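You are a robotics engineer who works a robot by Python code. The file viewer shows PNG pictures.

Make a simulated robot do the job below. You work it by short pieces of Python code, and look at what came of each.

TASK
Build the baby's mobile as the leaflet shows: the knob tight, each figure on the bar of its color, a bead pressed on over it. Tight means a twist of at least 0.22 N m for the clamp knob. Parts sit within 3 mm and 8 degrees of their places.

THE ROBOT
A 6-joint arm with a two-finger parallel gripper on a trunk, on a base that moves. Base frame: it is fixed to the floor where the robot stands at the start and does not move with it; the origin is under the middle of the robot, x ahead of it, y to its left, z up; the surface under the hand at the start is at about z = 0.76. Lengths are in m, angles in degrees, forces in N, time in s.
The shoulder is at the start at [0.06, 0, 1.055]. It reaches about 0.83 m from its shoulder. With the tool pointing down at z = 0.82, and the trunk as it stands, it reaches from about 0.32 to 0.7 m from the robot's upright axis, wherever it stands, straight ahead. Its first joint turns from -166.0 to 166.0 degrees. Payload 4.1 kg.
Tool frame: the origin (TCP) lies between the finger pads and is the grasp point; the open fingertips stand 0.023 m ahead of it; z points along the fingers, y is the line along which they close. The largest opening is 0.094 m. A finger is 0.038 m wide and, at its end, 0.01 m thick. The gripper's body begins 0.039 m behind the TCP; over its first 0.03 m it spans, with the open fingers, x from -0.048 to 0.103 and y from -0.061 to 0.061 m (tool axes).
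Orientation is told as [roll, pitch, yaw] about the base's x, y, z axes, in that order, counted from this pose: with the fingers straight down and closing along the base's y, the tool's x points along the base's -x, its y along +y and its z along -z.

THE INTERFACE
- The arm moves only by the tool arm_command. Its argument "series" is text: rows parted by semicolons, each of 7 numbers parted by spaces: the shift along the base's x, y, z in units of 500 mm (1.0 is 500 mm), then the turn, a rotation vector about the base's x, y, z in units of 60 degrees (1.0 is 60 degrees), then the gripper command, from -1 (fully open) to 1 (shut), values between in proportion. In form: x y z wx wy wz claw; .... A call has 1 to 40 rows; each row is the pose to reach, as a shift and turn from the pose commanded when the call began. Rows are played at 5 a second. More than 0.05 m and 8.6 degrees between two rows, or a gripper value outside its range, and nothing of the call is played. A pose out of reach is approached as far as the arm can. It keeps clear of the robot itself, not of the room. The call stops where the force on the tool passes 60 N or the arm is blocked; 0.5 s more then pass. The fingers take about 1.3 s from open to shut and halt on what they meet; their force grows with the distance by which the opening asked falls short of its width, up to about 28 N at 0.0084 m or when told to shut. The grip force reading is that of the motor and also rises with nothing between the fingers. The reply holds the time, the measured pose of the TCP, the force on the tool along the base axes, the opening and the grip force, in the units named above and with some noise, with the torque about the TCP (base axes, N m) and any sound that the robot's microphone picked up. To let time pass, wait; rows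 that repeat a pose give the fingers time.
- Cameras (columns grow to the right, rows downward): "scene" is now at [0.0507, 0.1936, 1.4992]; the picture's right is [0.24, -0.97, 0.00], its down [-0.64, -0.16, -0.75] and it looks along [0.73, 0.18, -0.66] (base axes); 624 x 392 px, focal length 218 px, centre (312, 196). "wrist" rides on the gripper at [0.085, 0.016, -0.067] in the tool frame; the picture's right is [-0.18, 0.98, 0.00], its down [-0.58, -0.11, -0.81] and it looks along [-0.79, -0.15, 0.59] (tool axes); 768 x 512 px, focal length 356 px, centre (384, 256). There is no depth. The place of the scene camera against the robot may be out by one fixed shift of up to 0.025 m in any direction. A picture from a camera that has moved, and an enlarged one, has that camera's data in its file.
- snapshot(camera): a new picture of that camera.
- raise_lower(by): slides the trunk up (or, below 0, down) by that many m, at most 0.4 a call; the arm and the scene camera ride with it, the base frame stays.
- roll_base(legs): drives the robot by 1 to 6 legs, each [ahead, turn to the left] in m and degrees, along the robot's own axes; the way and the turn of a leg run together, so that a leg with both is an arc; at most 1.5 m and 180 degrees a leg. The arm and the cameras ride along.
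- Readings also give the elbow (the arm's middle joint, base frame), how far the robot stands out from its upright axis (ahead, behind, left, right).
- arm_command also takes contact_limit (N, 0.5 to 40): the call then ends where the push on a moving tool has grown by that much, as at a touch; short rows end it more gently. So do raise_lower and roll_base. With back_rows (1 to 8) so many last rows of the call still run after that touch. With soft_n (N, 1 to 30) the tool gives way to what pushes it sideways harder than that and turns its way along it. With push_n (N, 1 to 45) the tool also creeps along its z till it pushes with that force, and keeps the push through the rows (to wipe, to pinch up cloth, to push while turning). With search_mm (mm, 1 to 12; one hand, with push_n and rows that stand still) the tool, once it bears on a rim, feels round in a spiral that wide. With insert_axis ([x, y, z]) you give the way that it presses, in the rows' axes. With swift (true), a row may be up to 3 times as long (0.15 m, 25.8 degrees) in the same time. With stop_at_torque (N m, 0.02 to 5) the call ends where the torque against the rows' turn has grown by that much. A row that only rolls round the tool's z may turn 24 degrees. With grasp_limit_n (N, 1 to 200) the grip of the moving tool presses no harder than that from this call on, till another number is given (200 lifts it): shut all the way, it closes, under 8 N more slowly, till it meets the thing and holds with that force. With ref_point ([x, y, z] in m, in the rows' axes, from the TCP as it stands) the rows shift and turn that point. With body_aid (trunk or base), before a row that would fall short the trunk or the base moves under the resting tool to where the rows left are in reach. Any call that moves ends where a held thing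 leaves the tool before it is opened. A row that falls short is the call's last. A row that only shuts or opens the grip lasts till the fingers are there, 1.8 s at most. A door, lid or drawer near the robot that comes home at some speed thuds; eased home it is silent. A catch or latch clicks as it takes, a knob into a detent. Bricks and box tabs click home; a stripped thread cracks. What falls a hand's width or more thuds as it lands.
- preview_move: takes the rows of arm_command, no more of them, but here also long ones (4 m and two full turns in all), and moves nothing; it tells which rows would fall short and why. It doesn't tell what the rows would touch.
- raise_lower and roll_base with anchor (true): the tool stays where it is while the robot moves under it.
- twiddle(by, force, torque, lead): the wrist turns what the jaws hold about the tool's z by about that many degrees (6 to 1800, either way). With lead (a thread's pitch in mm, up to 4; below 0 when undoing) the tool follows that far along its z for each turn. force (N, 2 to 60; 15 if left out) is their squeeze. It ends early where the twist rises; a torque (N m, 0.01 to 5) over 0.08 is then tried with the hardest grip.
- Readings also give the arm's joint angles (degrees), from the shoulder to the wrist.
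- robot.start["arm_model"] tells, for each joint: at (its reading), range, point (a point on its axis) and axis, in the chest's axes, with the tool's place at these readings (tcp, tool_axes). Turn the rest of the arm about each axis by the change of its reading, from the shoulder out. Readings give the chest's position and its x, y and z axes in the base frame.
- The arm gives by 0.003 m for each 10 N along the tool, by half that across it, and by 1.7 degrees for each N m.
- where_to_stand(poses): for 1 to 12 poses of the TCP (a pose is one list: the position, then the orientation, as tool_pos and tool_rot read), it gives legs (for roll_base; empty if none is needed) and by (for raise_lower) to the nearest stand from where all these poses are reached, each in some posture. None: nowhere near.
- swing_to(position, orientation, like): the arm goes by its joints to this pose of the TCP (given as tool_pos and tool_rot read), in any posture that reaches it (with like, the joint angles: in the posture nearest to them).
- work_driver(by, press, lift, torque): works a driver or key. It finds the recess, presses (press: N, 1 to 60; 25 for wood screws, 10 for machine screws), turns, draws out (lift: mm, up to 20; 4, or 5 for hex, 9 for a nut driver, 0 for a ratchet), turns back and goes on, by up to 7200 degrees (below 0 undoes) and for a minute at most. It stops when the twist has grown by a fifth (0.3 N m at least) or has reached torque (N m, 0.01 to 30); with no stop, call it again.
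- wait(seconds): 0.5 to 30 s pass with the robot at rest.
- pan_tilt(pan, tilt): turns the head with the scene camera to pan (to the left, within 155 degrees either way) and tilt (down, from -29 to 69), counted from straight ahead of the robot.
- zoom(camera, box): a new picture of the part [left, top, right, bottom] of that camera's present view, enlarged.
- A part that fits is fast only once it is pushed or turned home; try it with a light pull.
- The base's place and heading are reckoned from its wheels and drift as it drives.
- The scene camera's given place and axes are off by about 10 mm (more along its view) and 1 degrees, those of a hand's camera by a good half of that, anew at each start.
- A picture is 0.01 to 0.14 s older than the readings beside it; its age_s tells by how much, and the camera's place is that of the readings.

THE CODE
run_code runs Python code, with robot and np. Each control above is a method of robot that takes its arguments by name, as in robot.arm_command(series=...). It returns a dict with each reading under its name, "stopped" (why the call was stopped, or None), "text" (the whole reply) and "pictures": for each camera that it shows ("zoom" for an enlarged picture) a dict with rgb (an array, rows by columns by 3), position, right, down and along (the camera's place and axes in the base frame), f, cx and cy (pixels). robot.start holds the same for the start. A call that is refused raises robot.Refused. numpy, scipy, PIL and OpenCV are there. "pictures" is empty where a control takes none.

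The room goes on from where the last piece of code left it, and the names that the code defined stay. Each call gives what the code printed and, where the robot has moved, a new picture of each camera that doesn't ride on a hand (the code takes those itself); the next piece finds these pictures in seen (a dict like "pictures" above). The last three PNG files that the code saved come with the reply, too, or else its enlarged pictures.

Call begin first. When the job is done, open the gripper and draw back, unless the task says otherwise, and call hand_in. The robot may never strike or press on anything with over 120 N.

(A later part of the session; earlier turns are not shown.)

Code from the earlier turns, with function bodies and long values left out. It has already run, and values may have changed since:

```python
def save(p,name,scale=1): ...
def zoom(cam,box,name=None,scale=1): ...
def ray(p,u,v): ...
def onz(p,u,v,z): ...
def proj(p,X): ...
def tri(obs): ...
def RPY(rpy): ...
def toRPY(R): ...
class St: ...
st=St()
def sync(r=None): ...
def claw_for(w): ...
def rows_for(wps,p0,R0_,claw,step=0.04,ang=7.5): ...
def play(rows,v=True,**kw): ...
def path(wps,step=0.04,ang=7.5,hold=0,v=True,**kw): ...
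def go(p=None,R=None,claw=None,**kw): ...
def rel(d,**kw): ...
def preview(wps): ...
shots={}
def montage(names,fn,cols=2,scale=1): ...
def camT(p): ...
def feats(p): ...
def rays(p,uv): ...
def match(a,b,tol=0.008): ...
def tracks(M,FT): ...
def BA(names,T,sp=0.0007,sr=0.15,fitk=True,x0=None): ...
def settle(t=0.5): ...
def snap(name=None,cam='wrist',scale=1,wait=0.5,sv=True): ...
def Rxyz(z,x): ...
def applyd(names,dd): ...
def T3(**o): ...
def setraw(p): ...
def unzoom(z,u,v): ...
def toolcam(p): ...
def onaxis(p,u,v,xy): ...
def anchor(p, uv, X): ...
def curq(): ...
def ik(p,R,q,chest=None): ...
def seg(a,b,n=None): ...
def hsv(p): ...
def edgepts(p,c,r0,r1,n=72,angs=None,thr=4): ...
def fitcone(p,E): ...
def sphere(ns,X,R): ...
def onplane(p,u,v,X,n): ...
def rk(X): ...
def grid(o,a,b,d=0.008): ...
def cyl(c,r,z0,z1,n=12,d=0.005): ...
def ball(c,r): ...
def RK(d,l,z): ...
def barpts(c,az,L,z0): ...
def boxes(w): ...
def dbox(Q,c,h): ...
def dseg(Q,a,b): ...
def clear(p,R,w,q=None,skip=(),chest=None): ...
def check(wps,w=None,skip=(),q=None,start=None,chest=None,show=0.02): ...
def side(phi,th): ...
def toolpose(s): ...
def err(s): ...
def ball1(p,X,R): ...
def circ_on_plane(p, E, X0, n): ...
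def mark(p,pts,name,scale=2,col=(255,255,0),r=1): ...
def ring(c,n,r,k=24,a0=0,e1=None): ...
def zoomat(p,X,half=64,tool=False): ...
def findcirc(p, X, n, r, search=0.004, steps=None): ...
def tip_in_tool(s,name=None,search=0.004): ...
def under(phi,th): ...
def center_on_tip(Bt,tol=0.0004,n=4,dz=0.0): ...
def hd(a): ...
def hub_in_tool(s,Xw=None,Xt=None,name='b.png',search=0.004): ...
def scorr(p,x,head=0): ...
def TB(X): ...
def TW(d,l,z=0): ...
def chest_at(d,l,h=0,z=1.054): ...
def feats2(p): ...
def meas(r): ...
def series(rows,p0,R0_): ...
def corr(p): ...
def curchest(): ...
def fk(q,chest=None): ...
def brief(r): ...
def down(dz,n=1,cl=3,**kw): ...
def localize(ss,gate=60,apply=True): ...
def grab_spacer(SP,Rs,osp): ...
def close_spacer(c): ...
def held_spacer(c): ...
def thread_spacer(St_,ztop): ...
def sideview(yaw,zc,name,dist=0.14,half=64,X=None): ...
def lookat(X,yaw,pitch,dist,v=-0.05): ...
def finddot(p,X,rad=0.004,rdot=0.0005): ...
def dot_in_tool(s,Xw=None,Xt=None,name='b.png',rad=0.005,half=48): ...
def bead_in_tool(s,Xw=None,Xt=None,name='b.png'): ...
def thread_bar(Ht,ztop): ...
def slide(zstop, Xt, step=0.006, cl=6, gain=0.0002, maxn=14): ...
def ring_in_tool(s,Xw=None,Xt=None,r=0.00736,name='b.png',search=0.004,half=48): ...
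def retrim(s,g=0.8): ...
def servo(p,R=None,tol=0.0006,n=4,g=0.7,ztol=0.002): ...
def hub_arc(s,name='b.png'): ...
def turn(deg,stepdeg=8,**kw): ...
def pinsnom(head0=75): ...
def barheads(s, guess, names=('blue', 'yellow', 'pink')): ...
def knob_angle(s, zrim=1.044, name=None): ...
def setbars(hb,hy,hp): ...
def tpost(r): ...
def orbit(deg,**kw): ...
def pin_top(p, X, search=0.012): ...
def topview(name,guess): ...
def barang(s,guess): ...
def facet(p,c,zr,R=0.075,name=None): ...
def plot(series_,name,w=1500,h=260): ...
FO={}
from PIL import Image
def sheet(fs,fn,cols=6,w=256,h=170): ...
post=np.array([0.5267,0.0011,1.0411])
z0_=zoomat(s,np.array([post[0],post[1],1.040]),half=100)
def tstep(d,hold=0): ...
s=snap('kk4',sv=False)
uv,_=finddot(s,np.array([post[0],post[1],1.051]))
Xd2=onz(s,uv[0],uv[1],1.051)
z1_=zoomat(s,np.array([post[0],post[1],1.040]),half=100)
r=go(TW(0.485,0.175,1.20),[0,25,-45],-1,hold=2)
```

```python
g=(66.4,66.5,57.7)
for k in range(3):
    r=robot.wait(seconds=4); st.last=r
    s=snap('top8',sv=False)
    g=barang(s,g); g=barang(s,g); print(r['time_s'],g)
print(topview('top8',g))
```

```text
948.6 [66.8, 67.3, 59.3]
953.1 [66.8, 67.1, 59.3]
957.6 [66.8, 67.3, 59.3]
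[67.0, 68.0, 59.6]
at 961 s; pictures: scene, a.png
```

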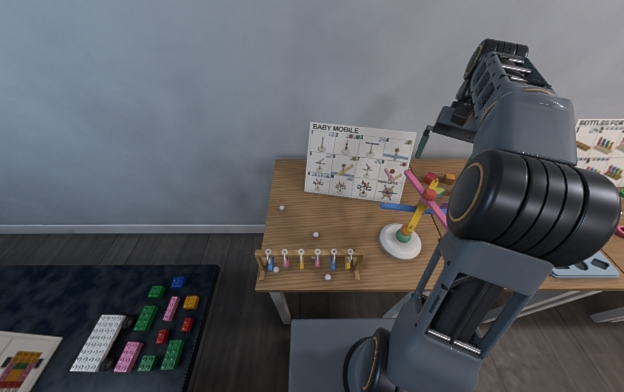

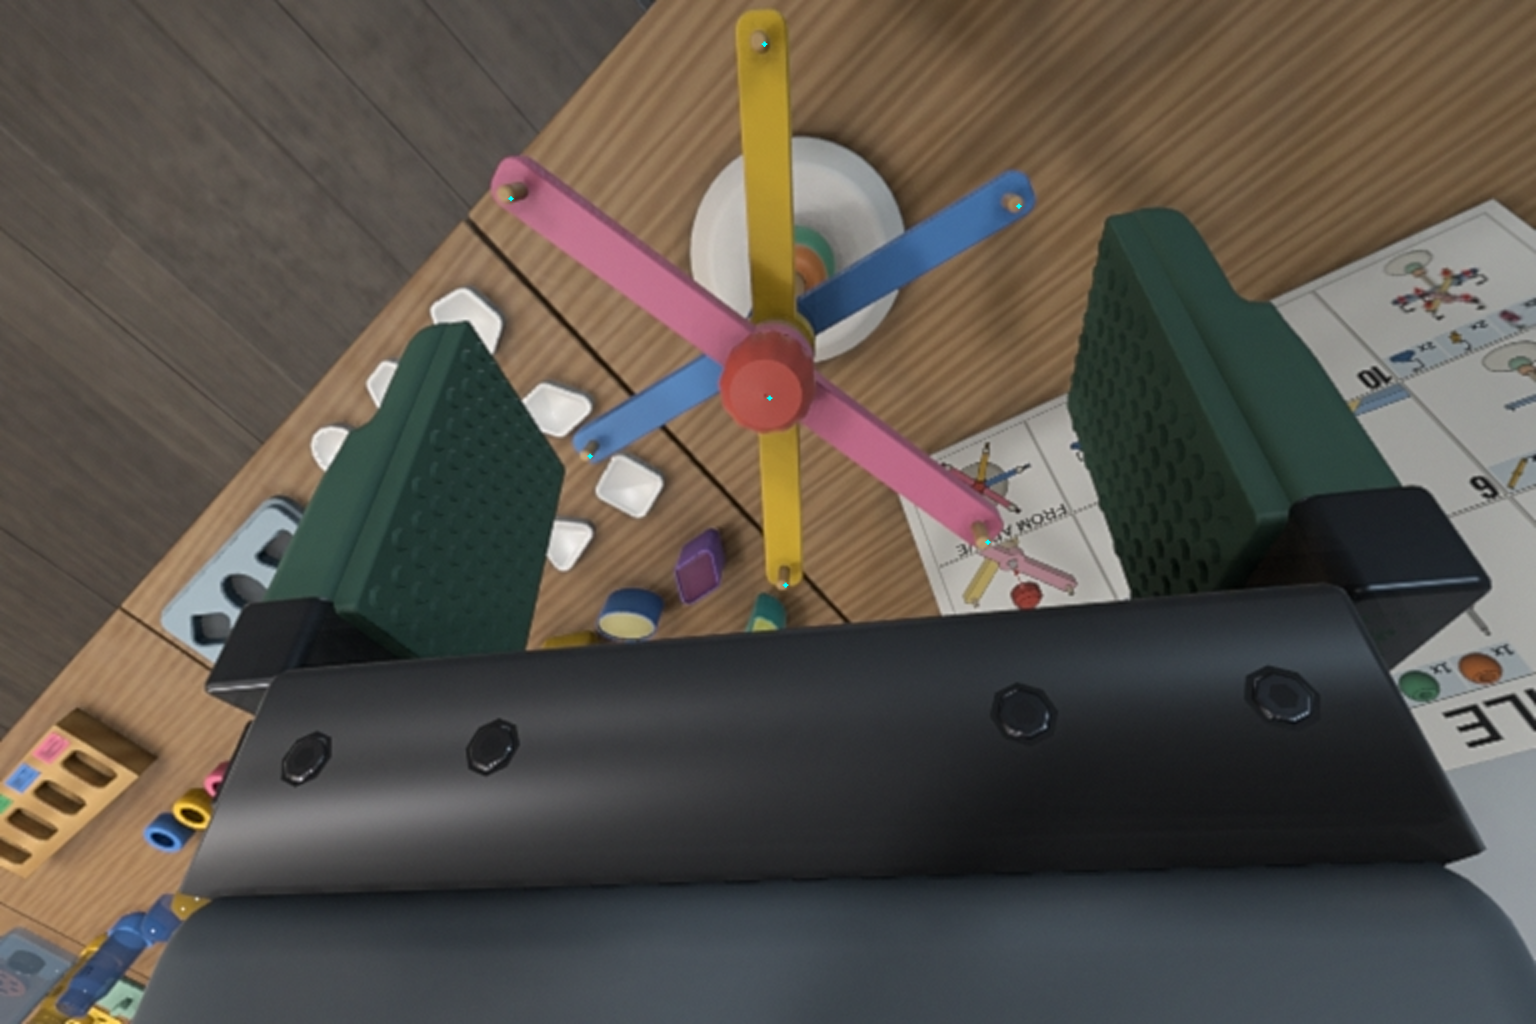

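```python
shots['kkz4']=z1_
r=go([post[0],post[1],1.15],[0,0,-82],claw_for(0.046),hold=1)
r=go([post[0],post[1],1.064],[0,0,-82],hold=2)
servo(shots['kk4']['tp'],tol=0.0007,ztol=0.001)
s=snap('kk5',sv=False); print(err(s), s['tp'], shots['kk4']['tp'])
z2_=zoomat(s,np.array([post[0],post[1],1.040]),half=100); shots['kkz5']=z2_
def enh(z): 
    a=z['rgb'][20:400,220:560].astype(float)/255; return Image.fromarray((a**0.6*255).astype(np.uint8)).resize((680,760),Image.BICUBIC)
W=Image.new('RGB',(2040,760))
for i,k in enumerate(['kkz3','kkz4','kkz5']): W.paste(enh(shots[k]),(680*i,0))
W.save('a.png')
```

```text
t=962.2 pos=[0.528  0.0002 1.1518] rot=[ -0.2   0.  -82.1] F=[1.0, 0.0, 0.7] T=[0.01, 0.0, 0.02] w=0.0458 g=0.0
t=963.3 pos=[0.53   0.0014 1.0653] rot=[ -0.2   0.  -82. ] F=[-0.3, 0.5, 0.2] T=[0.05, -0.01, -0.04] w=0.0458 g=0.1 | mean force: [0.26, -0.47, -0.74]
servo err [-2.94 -1.14 -6.78]
servo err [ 0.13 -0.02 -1.56]
servo err [1.81 0.12 0.04]
servo err [-0.48 -2.1  -0.75]
[ 2.28  0.53  1.89  0.05  0.2  -0.01] [ 0.5277 -0.0006  1.0591] [ 0.527  -0.0003  1.0587]
at 968 s; pictures: scene
```

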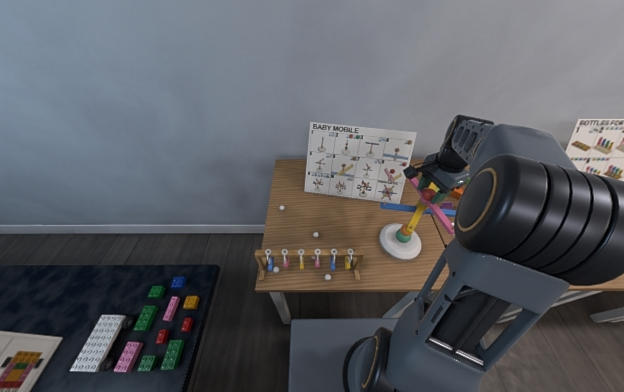

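```python
W.resize((1530,570),Image.LANCZOS).save('b.png')
save(z2_,'c.png')
```

```text
at 968 s; pictures: b.png, c.png
```

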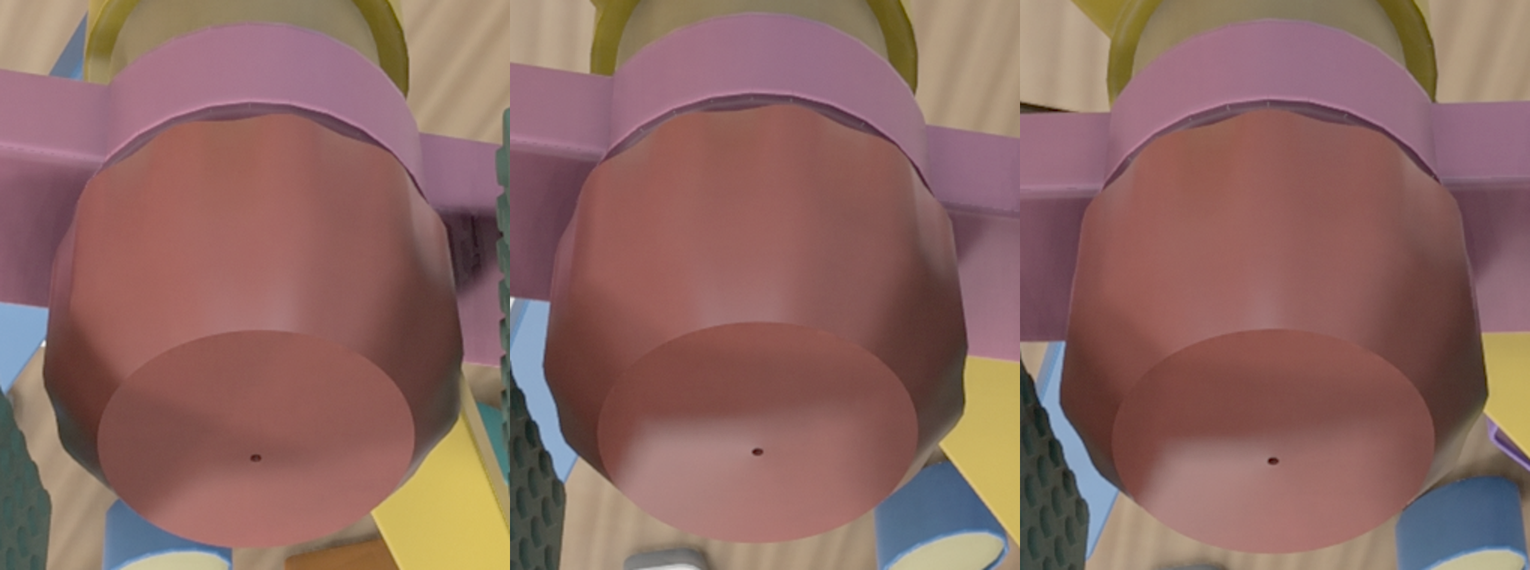

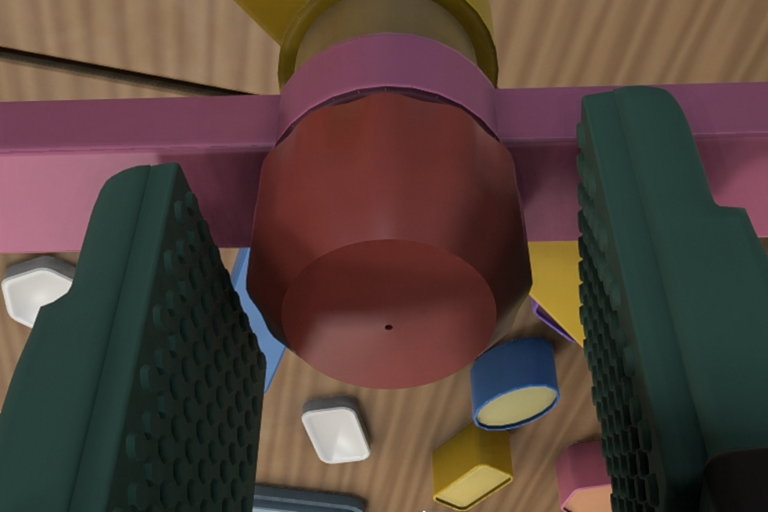

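```python
for k in FO:
    v=FO[k]; print(k,type(v),np.shape(v) if not isinstance(v,(tuple,list)) else [np.shape(x) for x in v])
s=shots['footC']; print(s['tp'],toRPY(s['tR']),s['f'],s['rgb'].shape)
save(s,'a.png'); save(shots['pz7'],'b.png'); save(shots['pz10'],'c.png')
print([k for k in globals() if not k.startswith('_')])
```

```text
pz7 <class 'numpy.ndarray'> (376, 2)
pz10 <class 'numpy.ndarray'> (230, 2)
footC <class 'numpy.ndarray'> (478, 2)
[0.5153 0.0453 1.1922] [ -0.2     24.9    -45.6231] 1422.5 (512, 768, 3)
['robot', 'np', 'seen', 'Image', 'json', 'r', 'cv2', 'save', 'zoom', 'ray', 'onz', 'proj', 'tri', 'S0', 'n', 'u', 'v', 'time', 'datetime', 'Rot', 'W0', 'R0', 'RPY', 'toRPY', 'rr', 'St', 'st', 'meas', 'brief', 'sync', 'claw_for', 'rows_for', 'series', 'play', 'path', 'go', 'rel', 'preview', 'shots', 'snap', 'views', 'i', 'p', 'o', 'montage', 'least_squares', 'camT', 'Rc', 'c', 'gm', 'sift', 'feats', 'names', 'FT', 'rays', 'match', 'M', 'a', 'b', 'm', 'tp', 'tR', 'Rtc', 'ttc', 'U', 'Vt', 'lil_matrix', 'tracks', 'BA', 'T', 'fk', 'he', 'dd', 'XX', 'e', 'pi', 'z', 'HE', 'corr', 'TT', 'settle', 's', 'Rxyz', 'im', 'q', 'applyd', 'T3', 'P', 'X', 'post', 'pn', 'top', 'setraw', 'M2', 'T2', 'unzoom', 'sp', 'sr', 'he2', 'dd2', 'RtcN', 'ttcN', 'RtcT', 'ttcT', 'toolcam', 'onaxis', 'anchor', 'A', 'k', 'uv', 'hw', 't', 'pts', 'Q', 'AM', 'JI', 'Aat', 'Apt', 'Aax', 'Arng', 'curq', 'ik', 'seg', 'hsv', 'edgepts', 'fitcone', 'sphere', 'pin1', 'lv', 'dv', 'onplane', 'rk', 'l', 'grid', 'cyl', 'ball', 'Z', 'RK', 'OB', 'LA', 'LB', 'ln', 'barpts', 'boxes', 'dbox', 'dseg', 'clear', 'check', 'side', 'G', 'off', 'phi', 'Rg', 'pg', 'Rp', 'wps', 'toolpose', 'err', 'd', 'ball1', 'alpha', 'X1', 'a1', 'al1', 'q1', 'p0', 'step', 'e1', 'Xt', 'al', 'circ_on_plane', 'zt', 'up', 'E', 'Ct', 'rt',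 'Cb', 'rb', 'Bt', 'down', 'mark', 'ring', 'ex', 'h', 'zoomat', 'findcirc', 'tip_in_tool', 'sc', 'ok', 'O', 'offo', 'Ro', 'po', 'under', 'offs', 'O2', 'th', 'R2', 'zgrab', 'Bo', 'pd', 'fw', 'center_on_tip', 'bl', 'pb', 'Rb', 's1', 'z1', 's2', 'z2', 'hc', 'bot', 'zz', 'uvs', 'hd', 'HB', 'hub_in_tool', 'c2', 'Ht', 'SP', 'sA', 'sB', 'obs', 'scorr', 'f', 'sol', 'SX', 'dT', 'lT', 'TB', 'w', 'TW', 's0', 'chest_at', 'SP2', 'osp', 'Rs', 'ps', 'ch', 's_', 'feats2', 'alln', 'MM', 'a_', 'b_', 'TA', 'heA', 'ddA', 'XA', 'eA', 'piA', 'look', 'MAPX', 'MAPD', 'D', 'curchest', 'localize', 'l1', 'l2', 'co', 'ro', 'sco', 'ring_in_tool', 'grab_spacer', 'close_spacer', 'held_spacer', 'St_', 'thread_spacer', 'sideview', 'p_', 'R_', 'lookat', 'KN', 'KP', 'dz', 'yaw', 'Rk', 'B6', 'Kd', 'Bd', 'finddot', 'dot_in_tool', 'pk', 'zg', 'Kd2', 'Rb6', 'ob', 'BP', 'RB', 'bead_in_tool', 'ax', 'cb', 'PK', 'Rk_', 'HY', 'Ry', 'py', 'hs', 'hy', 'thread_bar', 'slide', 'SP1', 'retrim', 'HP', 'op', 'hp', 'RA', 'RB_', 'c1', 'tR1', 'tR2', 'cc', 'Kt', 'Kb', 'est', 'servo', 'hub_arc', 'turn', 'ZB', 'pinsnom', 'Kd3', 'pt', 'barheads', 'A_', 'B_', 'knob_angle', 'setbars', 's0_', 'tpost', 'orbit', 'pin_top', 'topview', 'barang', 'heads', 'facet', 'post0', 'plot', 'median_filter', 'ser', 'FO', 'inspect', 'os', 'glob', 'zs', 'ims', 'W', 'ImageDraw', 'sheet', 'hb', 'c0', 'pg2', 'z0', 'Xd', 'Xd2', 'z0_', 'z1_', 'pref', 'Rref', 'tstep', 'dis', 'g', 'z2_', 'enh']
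at 968 s; pictures: a.png, b.png, c.png
```

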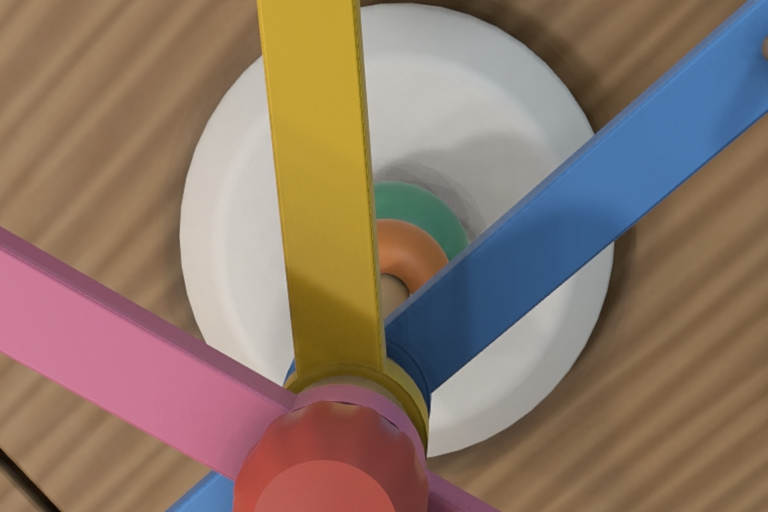

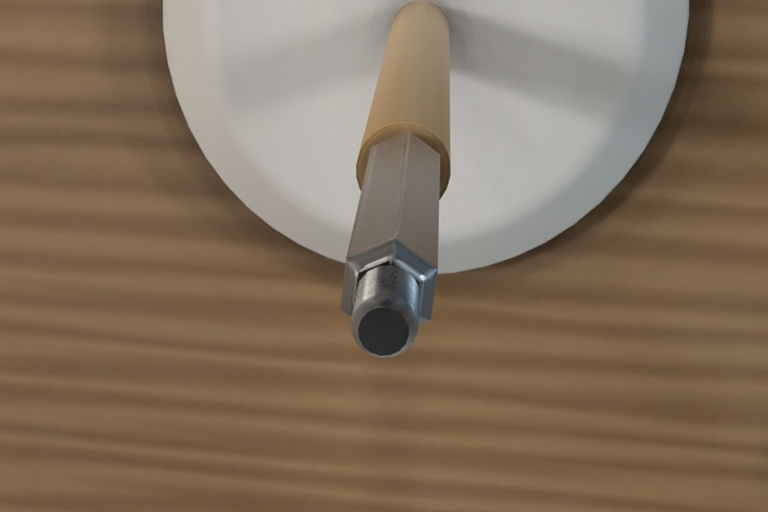

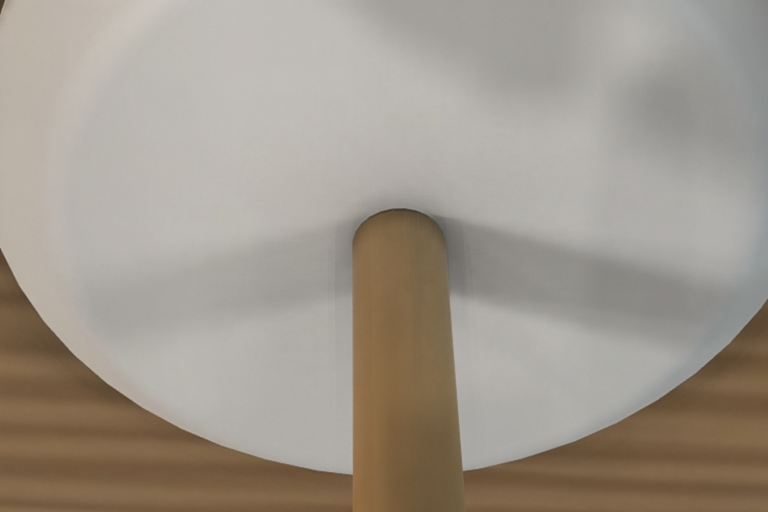

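```python
def fphase(F,n=48):
    F=np.array(F); F=F[np.argsort(F[:,0])]
    a=F[:,0]; rr_=F[:,1]
    # high-pass by local median over +-7.5 deg, then robust harmonic
    hp_=np.array([rr_[i]-np.median(rr_[np.abs(a-a[i])<7.5]) for i in range(len(a))])
    ok=np.abs(hp_)<0.25
    c_=np.sum(hp_[ok]*np.exp(1j*np.radians(a[ok])*n))/ok.sum()
    return round(float(np.degrees(np.angle(c_))/n),2), round(float(abs(c_)*2),4), int(ok.sum())
for k in FO: print(k,fphase(FO[k]),FO[k][:,1].mean())
def footphase(name):
    s=shots[name]
    z=zoomat(s,np.array([post[0],post[1],0.772]),half=96); shots[name+'f']=z
    # fit centre
    c=np.array([post[0],post[1]]); 
    for it in range(2):
        F=facet(z,np.r_[c,0],0.770) if True else None
        A=np.radians(F[:,0]); ok=np.abs(F[:,1]-np.median(F[:,1]))<3
        for j in range(3):
            Mx=np.c_[np.cos(A),np.sin(A),np.ones(len(A))]; x=np.linalg.lstsq(Mx[ok],F[ok,1],rcond=None)[0]; ok=np.abs(F[:,1]-Mx@x)<(1.0,0.5,0.35)[j]
        c=c+x[:2]/1000
    return fphase(F[ok]),c.round(4),x.round(2)
r=rel([0,0,0.09])
r=go(TW(0.485,0.175,1.20),[0,25,-45],-1,hold=2)
print(topview('top9',(67,67.5,59.4)))
print(footphase('top9'))
```

```text
pz7 (0.44, 0.0649, 338) 74.31071740486028
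pz10 (0.75, 0.0426, 229) 74.50911446727442
footC (2.34, 0.045, 415) 74.78777217138162
t=969.0 pos=[ 0.5259 -0.0019  1.1498] rot=[ -0.1   0.  -82. ] F=[0.8, -0.6, -0.5] T=[-0.02, 0.01, 0.0] w=0.0458 g=0.0
t=970.6 pos=[0.5145 0.0433 1.2023] rot=[ -0.2  25.2 -45. ] F=[-0.5, 0.5, 0.3] T=[0.01, 0.03, 0.0] w=0.0939 g=0.0 | mean force: [-0.59, 0.15, 0.51]
[66.9, 66.9, 59.3]
((2.83, 0.0476, 432), array([ 0.5267, -0.0003]), array([ 0.  ,  0.  , 75.53]))
at 973 s; pictures: scene, a.png
```

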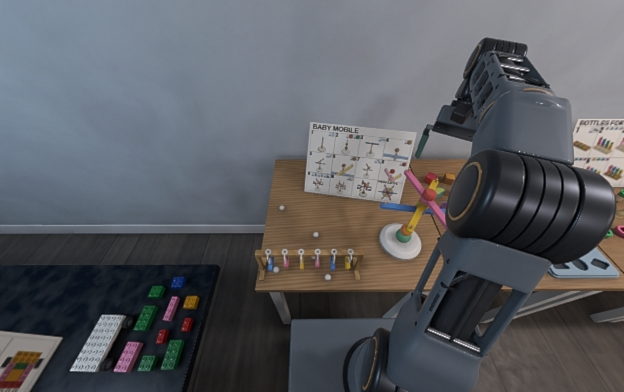

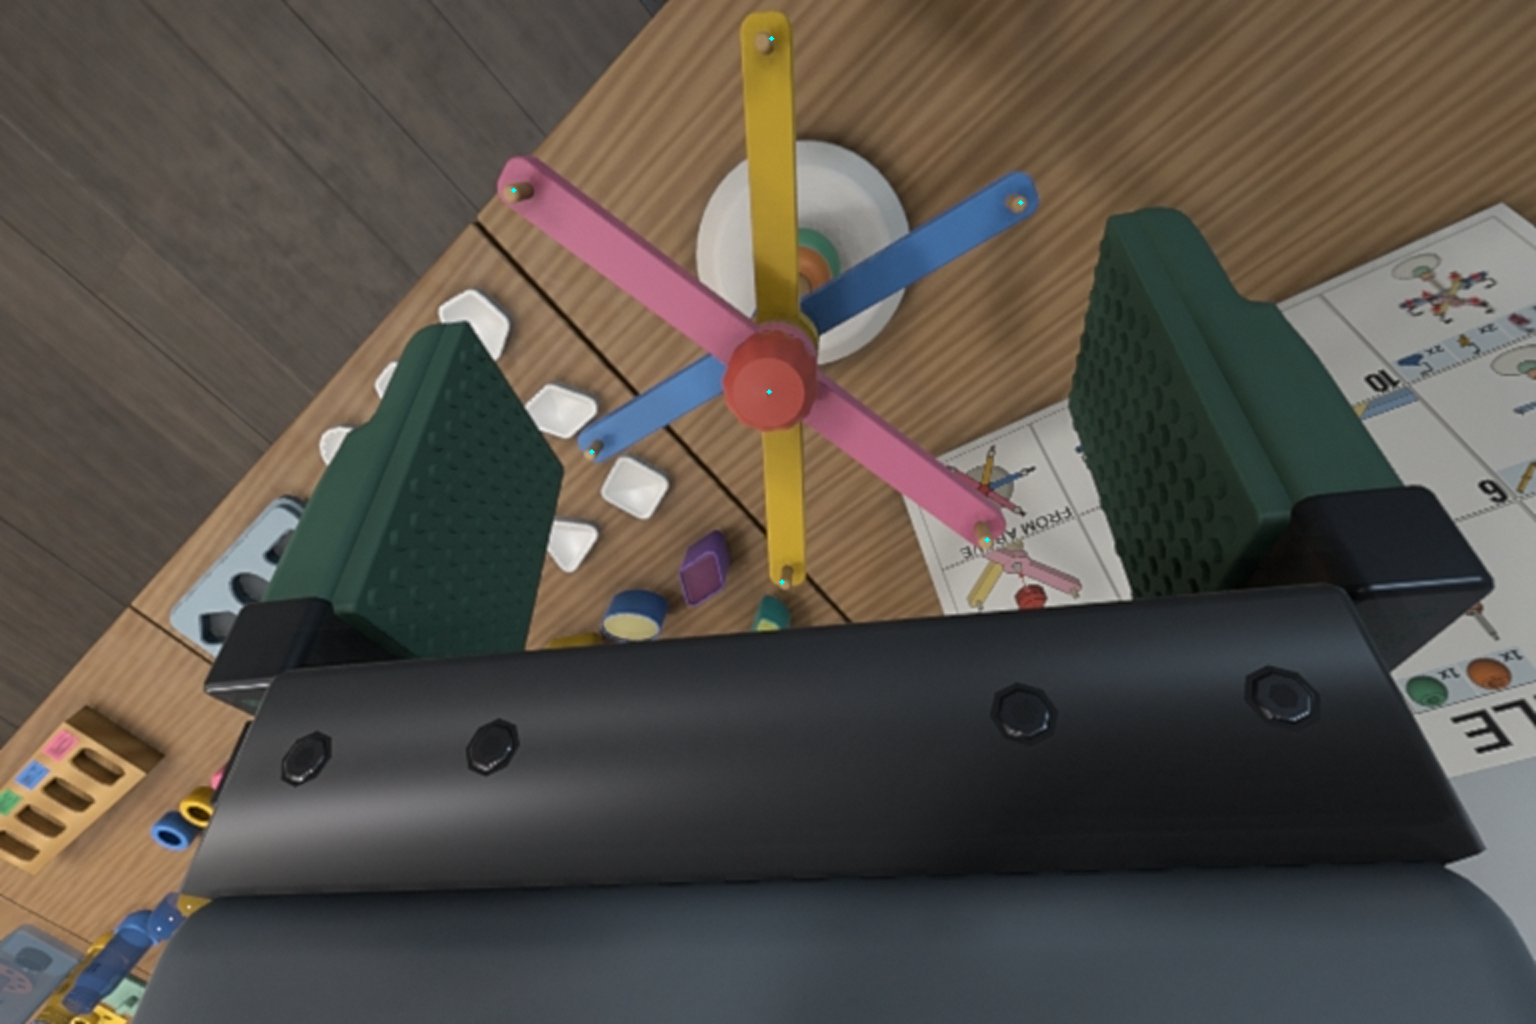

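```python
setbars(66.9,66.9,59.3)
post=np.array([0.5267,0.0004,1.0411]); c0=np.array([post[0],post[1],0])
def knobgrip(yaw,zk=1.0575):
    r=go([post[0],post[1],1.15],[0,0,yaw],claw_for(0.046),v=False)
    r=go([post[0],post[1],zk+0.004],[0,0,yaw],hold=2,v=False)
    s=snap('kk',sv=False); uv,_=finddot(s,np.array([post[0],post[1],1.051])); Xd=onz(s,uv[0],uv[1],1.051); print('dot',Xd)
    servo(np.array([Xd[0],Xd[1],zk]),tol=0.0007,ztol=0.001)
    r=go(claw=1,grasp_limit_n=200,hold=4)
    return r
def press(F,n=10):
    for k in range(n):
        r=rel([0,0,-0.001],hold=1,v=False); f=r['contact_force']
        if f[2]>F: break
    print('pressed',k,f,r['wrist_torque'],meas(r)[0].round(4))
r=knobgrip(-81.4-30)
press(7)
for k in range(12): r=tstep(5)
s=snap('kk6',sv=False); z=zoomat(s,np.array([post[0],post[1],1.040]),half=100); save(z,'b.png')
```

```text
dot [ 0.5256 -0.0007  1.051 ]
servo err [-0.85  0.29 -3.54]
servo err [-1.44 -1.62 -2.27]
servo err [-0.39  0.21 -1.25]
servo err [ 0.04 -1.27  0.65]
t=982.8 pos=[ 0.5245 -0.0008  1.0576] rot=[   0.2   -0.1 -111.4] F=[2.2, -1.1, 0.2] T=[-0.05, -0.03, 0.09] w=0.0349 g=27.9 | mean force: [1.41, -0.61, 0.15]
pressed 3 [4.2, 1.2, 8.3] [0.04, 0.0, 0.06] [ 0.5244 -0.0008  1.0575]
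[   0.4   -0.2 -107. ] [3.4, -1.3, 8.7] [0.07, 0.07, -0.1] [ 0.5245 -0.001   1.0588] 0.0349  []
[   0.3   -0.1 -102. ] [3.1, -0.6, 6.1] [0.05, 0.05, -0.13] [ 0.5255 -0.0018  1.0571] 0.0349  []
[  0.3  -0.2 -96.8] [3.8, -1.1, 6.5] [0.0, -0.04, -0.12] [ 0.5257 -0.0019  1.0566] 0.0346  []
[  0.5  -0.4 -91.4] [4.5, -1.4, 4.0] [0.03, -0.12, -0.01] [ 0.5252 -0.0019  1.0562] 0.0345  []
[ -0.   -0.2 -87. ] [4.0, -0.2, 3.5] [-0.04, 0.0, -0.14] [0.5253 0.0003 1.0556] 0.0344  []
[  0.4  -0.4 -82. ] [3.2, 0.0, 4.1] [0.04, 0.05, -0.14] [0.5253 0.0004 1.0555] 0.0344  []
[  0.2  -0.4 -76.7] [3.0, -1.3, 2.3] [0.1, -0.01, -0.15] [0.5255 0.0006 1.0555] 0.0342  []
[  0.2  -0.4 -71.6] [2.3, 2.6, 4.5] [-0.05, -0.16, -0.1] [0.5258 0.0011 1.0554] 0.0342  []
[  0.3  -0.2 -66.9] [2.9, 2.7, 3.4] [0.09, 0.12, -0.17] [0.5244 0.001  1.0548] 0.0342  []
[  0.3  -0.2 -62.2] [0.8, 3.2, 2.4] [-0.02, 0.05, -0.12] [0.5243 0.001  1.0548] 0.0342  []
[  0.4  -0.2 -57. ] [0.7, 3.0, 2.3] [-0.01, 0.02, -0.13] [0.5244 0.0011 1.0548] 0.0342  []
[  0.2  -0.2 -52.1] [1.5, 2.9, 4.4] [0.02, 0.09, -0.18] [0.5246 0.0012 1.0548] 0.0342  []
at 993 s; pictures: scene, b.png
```

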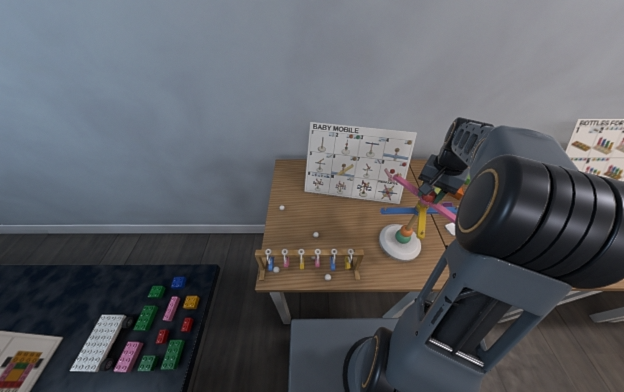

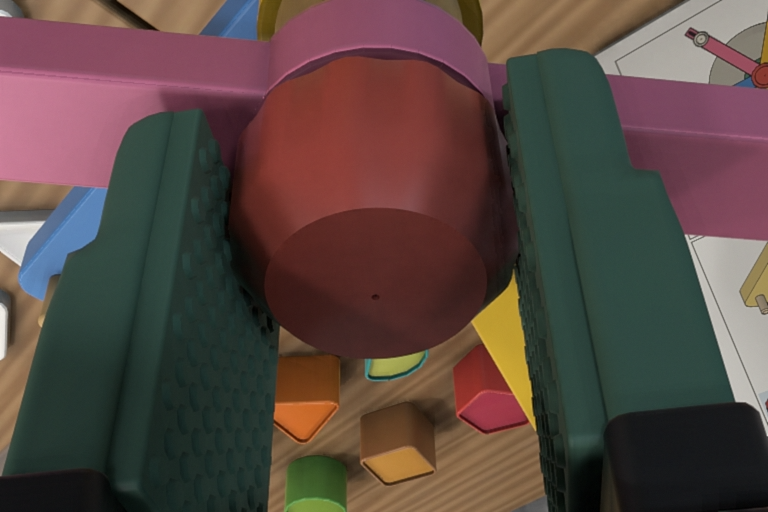

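```python
def knobrelease():
    r=rel([0,0,0.002],hold=0,v=False)
    r=go(claw=claw_for(0.046),hold=3,v=False)
    r=rel([0,0,0.09],v=False)
def tv(name,g):
    r=go(TW(0.485,0.175,1.20),[0,25,-45],-1,hold=2,v=False)
    g=topview(name,g); g=barang(shots[name],g); print(g, footphase(name)); return g
knobrelease()
g=tv('top10',(80,82,83))
```

```text
[76.5, 83.2, 81.5] ((0.31, 0.0585, 452), array([0.5236, 0.0032]), array([-0.01, -0.01, 75.48]))
at 1000 s; pictures: scene, a.png
```

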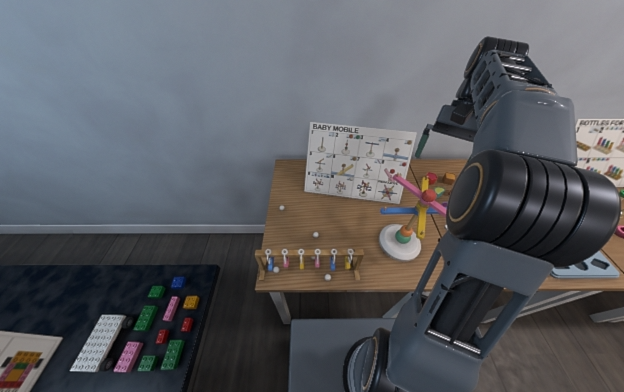

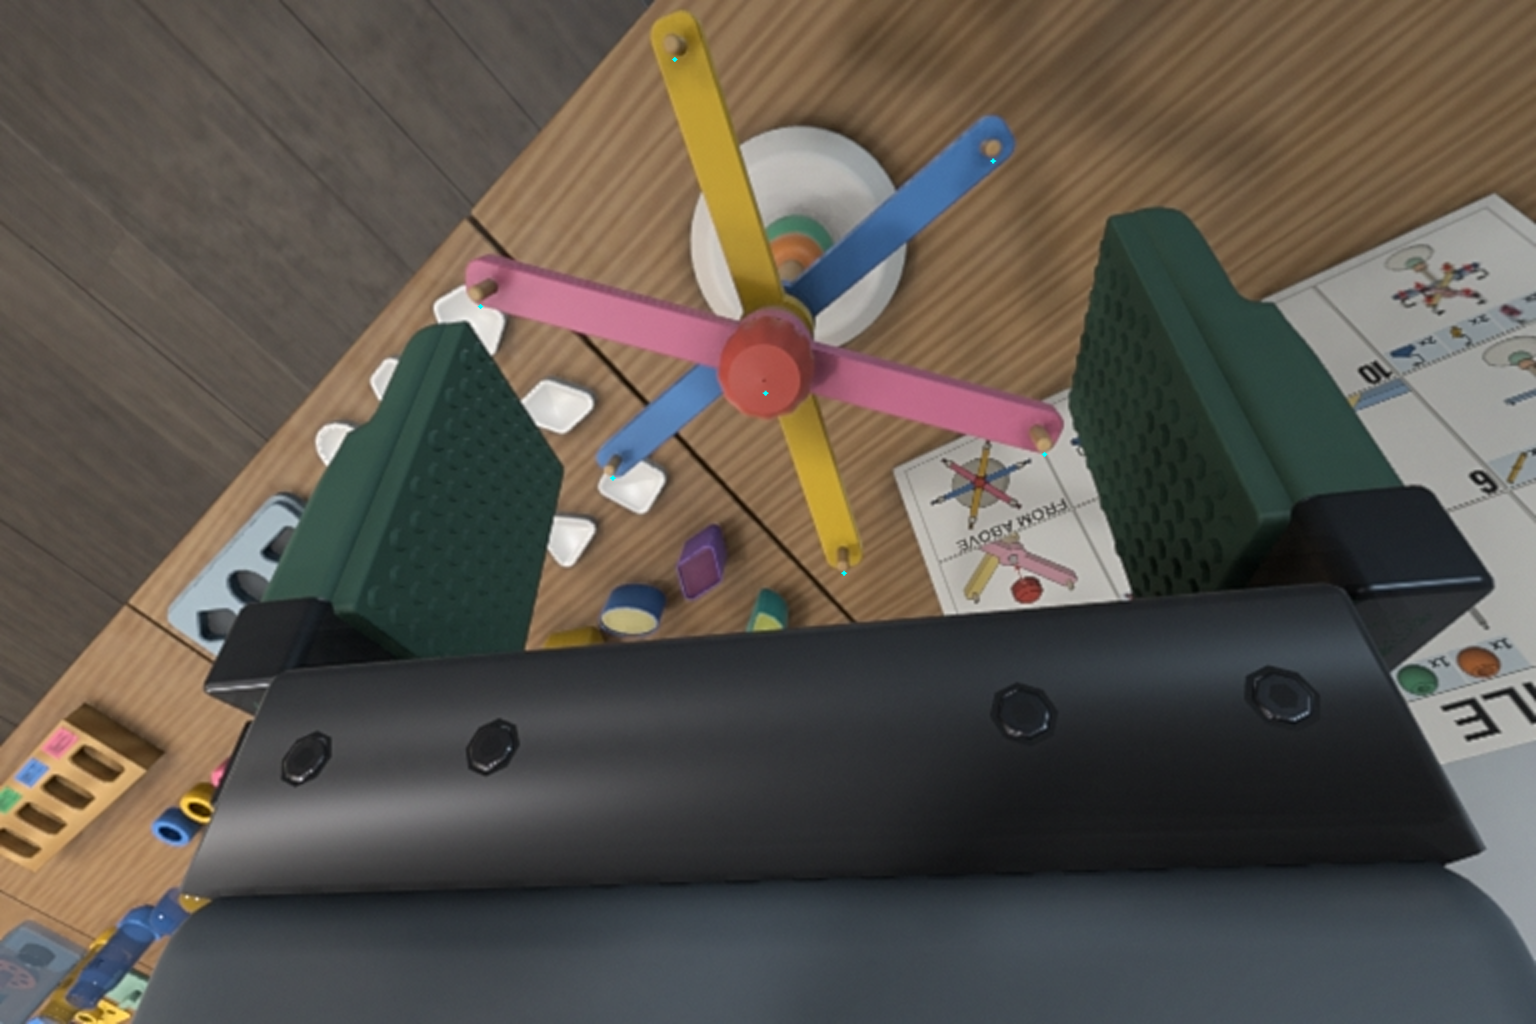

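```python
post=np.array([0.5240,0.0037,1.0411]); c0=np.array([post[0],post[1],0])
setbars(76.5,83.2,81.5)
r=knobgrip(-52-90)
press(7)
LOG=[]
def tlog(d,n,**kw):
    out=[]
    for k in range(n):
        r=go(st.p,RPY([0,0,toRPY(st.R)[2]+d]),hold=0,v=False,**kw)
        out.append((toRPY(meas(r)[1])[2],r['wrist_torque'][2],r['contact_force'][2],meas(r)[0][2],r['width']))
        if r['stopped']: print(r['stopped'])
        if meas(r)[0][2]<1.0525: print('low'); break
    for o in out: print('%.1f T=%.2f Fz=%.1f z=%.4f w=%.4f'%o)
    LOG.extend(out); return r
r=tlog(8,20)
```

```text
dot [0.5247 0.0046 1.051 ]
servo err [ 3.55  1.02 -3.36]
servo err [-0.13  0.94 -2.26]
servo err [0.74 0.25 0.62]
servo err [-0.03 -0.01  0.61]
t=1009.4 pos=[0.5263 0.0038 1.0583] rot=[  -0.1    0.5 -141.9] F=[-0.4, -1.0, 0.3] T=[0.02, -0.01, -0.01] w=0.0339 g=27.8 | mean force: [0.12, -0.4, 0.16]
pressed 4 [-1.8, 1.0, 10.3] [0.05, 0.13, 0.07] [0.5263 0.0038 1.0583]
-134.6 T=-0.20 Fz=9.1 z=1.0583 w=0.0339
-126.5 T=-0.23 Fz=11.0 z=1.0582 w=0.0339
-118.6 T=-0.17 Fz=11.2 z=1.0582 w=0.0339
-110.6 T=-0.20 Fz=8.9 z=1.0581 w=0.0339
-102.4 T=-0.18 Fz=9.5 z=1.0581 w=0.0339
-94.6 T=-0.18 Fz=8.7 z=1.0581 w=0.0339
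-86.5 T=-0.17 Fz=8.0 z=1.0581 w=0.0339
-78.5 T=-0.16 Fz=11.4 z=1.0573 w=0.0339
-70.5 T=-0.21 Fz=11.4 z=1.0573 w=0.0339
-62.3 T=-0.13 Fz=9.2 z=1.0574 w=0.0339
-54.4 T=-0.10 Fz=8.4 z=1.0575 w=0.0339
-46.4 T=-0.12 Fz=9.6 z=1.0577 w=0.0339
-38.3 T=-0.12 Fz=8.3 z=1.0572 w=0.0339
-30.2 T=-0.15 Fz=11.0 z=1.0573 w=0.0339
-22.5 T=-0.14 Fz=12.5 z=1.0579 w=0.0339
-14.3 T=-0.10 Fz=10.2 z=1.0580 w=0.0339
-6.4 T=-0.09 Fz=11.2 z=1.0573 w=0.0339
1.8 T=-0.12 Fz=10.8 z=1.0572 w=0.0339
9.5 T=-0.11 Fz=9.8 z=1.0573 w=0.0339
17.9 T=-0.11 Fz=10.4 z=1.0573 w=0.0339
at 1027 s; pictures: scene
```

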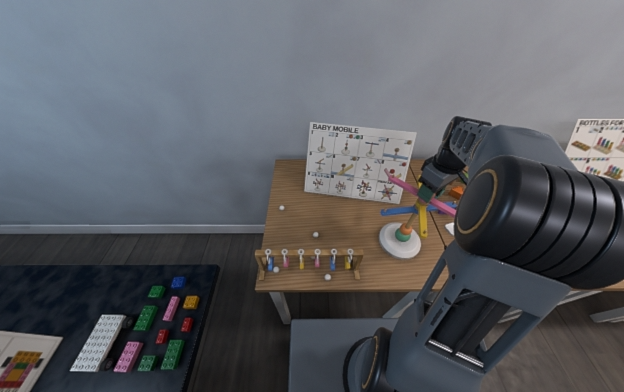

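```python
r=rel([0,0,0.003],hold=1)
r=tlog(8,14)
print(st.last['joint angles'])
```

```text
t=1027.6 pos=[0.5271 0.0029 1.0568] rot=[-0.7  0.1 18. ] F=[-0.2, -5.4, 4.7] T=[-0.06, -0.14, -0.07] w=0.0339 g=27.8
25.8 T=-0.07 Fz=1.7 z=1.0581 w=0.0339
33.8 T=-0.06 Fz=3.7 z=1.0586 w=0.0339
41.9 T=-0.04 Fz=4.0 z=1.0588 w=0.0339
50.1 T=-0.03 Fz=4.2 z=1.0587 w=0.0339
57.9 T=-0.04 Fz=4.6 z=1.0585 w=0.0339
66.2 T=-0.06 Fz=4.1 z=1.0585 w=0.0339
73.9 T=-0.06 Fz=5.7 z=1.0586 w=0.0339
81.9 T=-0.04 Fz=5.5 z=1.0590 w=0.0339
90.0 T=-0.03 Fz=6.8 z=1.0585 w=0.0339
97.9 T=-0.06 Fz=6.3 z=1.0586 w=0.0339
105.9 T=-0.03 Fz=6.8 z=1.0584 w=0.0339
114.0 T=-0.05 Fz=6.5 z=1.0586 w=0.0339
121.8 T=-0.01 Fz=6.3 z=1.0579 w=0.0339
130.1 T=-0.07 Fz=6.3 z=1.0600 w=0.0339
[25.5, 15.9, 0.0, 98.8, 0.1, 64.7, -169.6]
at 1039 s; pictures: scene
```

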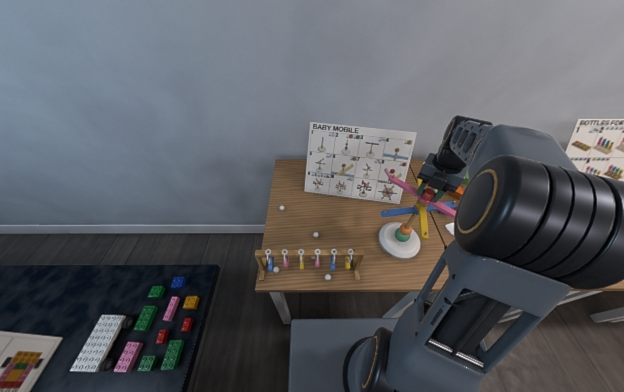

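```python
knobrelease()
r=go(st.p,[0,0,40],v=False)
g=tv('top11',(86,88,88))
```

```text
[81.9, 90.1, 88.1] ((0.35, 0.0317, 456), array([0.5304, 0.0024]), array([ 2.46, -0.66, 75.49]))
at 1051 s; pictures: scene, a.png
```

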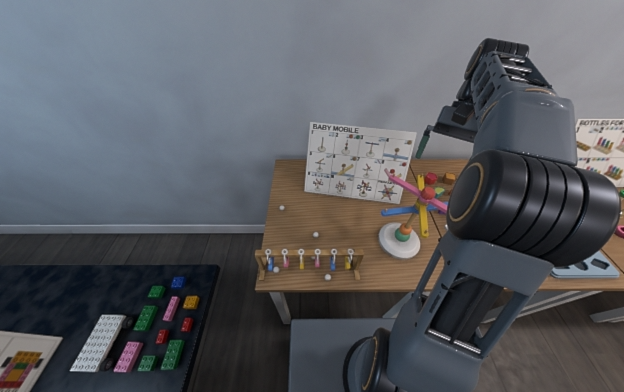

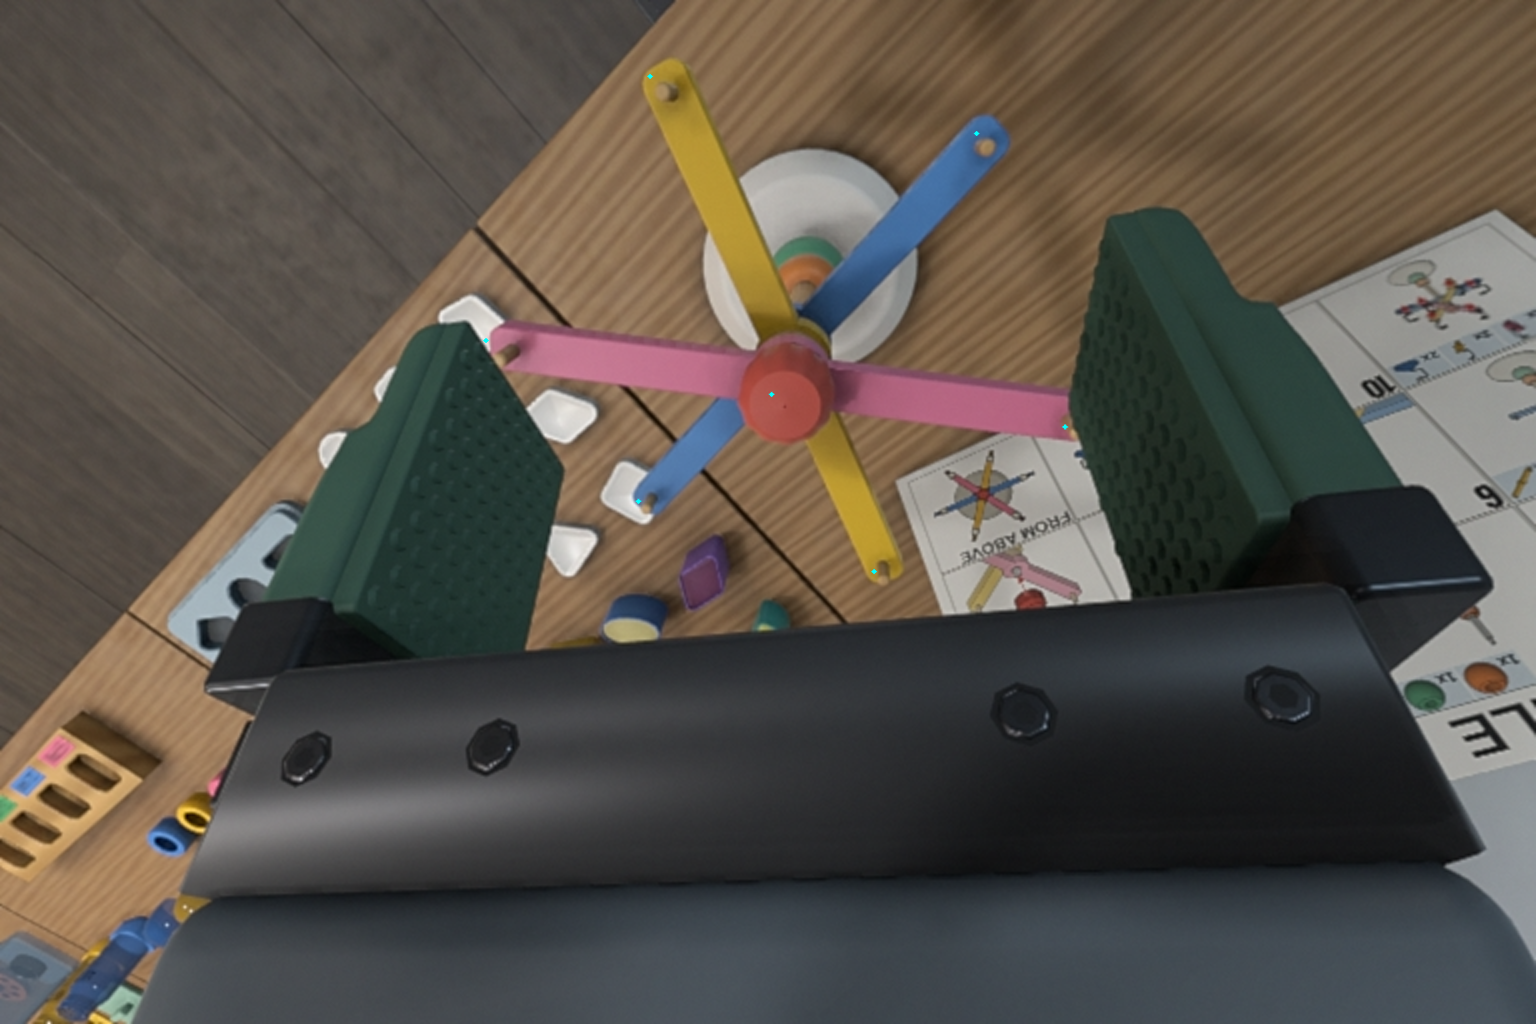

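```python
def fitpost(s,rad=0.009):
    global post,c0
    uv,_=finddot(s,np.array([post[0],post[1],1.051]),rad=rad); Xd=onz(s,uv[0],uv[1],1.051)
    post=np.array([Xd[0],Xd[1],1.0411]); c0=np.array([post[0],post[1],0]); return post
print(fitpost(shots['top11']))
g=barang(shots['top11'],g); g=barang(shots['top11'],g); print(g,footphase('top11'))
def tv(name,g,show=True):
    r=go(TW(0.485,0.175,1.20),[0,25,-45],-1,hold=2,v=False)
    s=snap(name,sv=False); print(fitpost(s).round(4))
    g=topview(name,g); g=barang(shots[name],g); print(g, footphase(name)); setbars(*g); return g
g=tv('top11',g)
```

```text
[0.5307 0.0029 1.0411]
[83.6, 88.9, 89.5] ((0.93, 0.0384, 457), array([0.5304, 0.0024]), array([-0.01,  0.  , 75.52]))
[0.5317 0.0019 1.0411]
[83.8, 90.0, 89.6] ((1.07, 0.0463, 461), array([0.5301, 0.0032]), array([ 0.01, -0.  , 75.57]))
at 1055 s; pictures: scene, a.png
```

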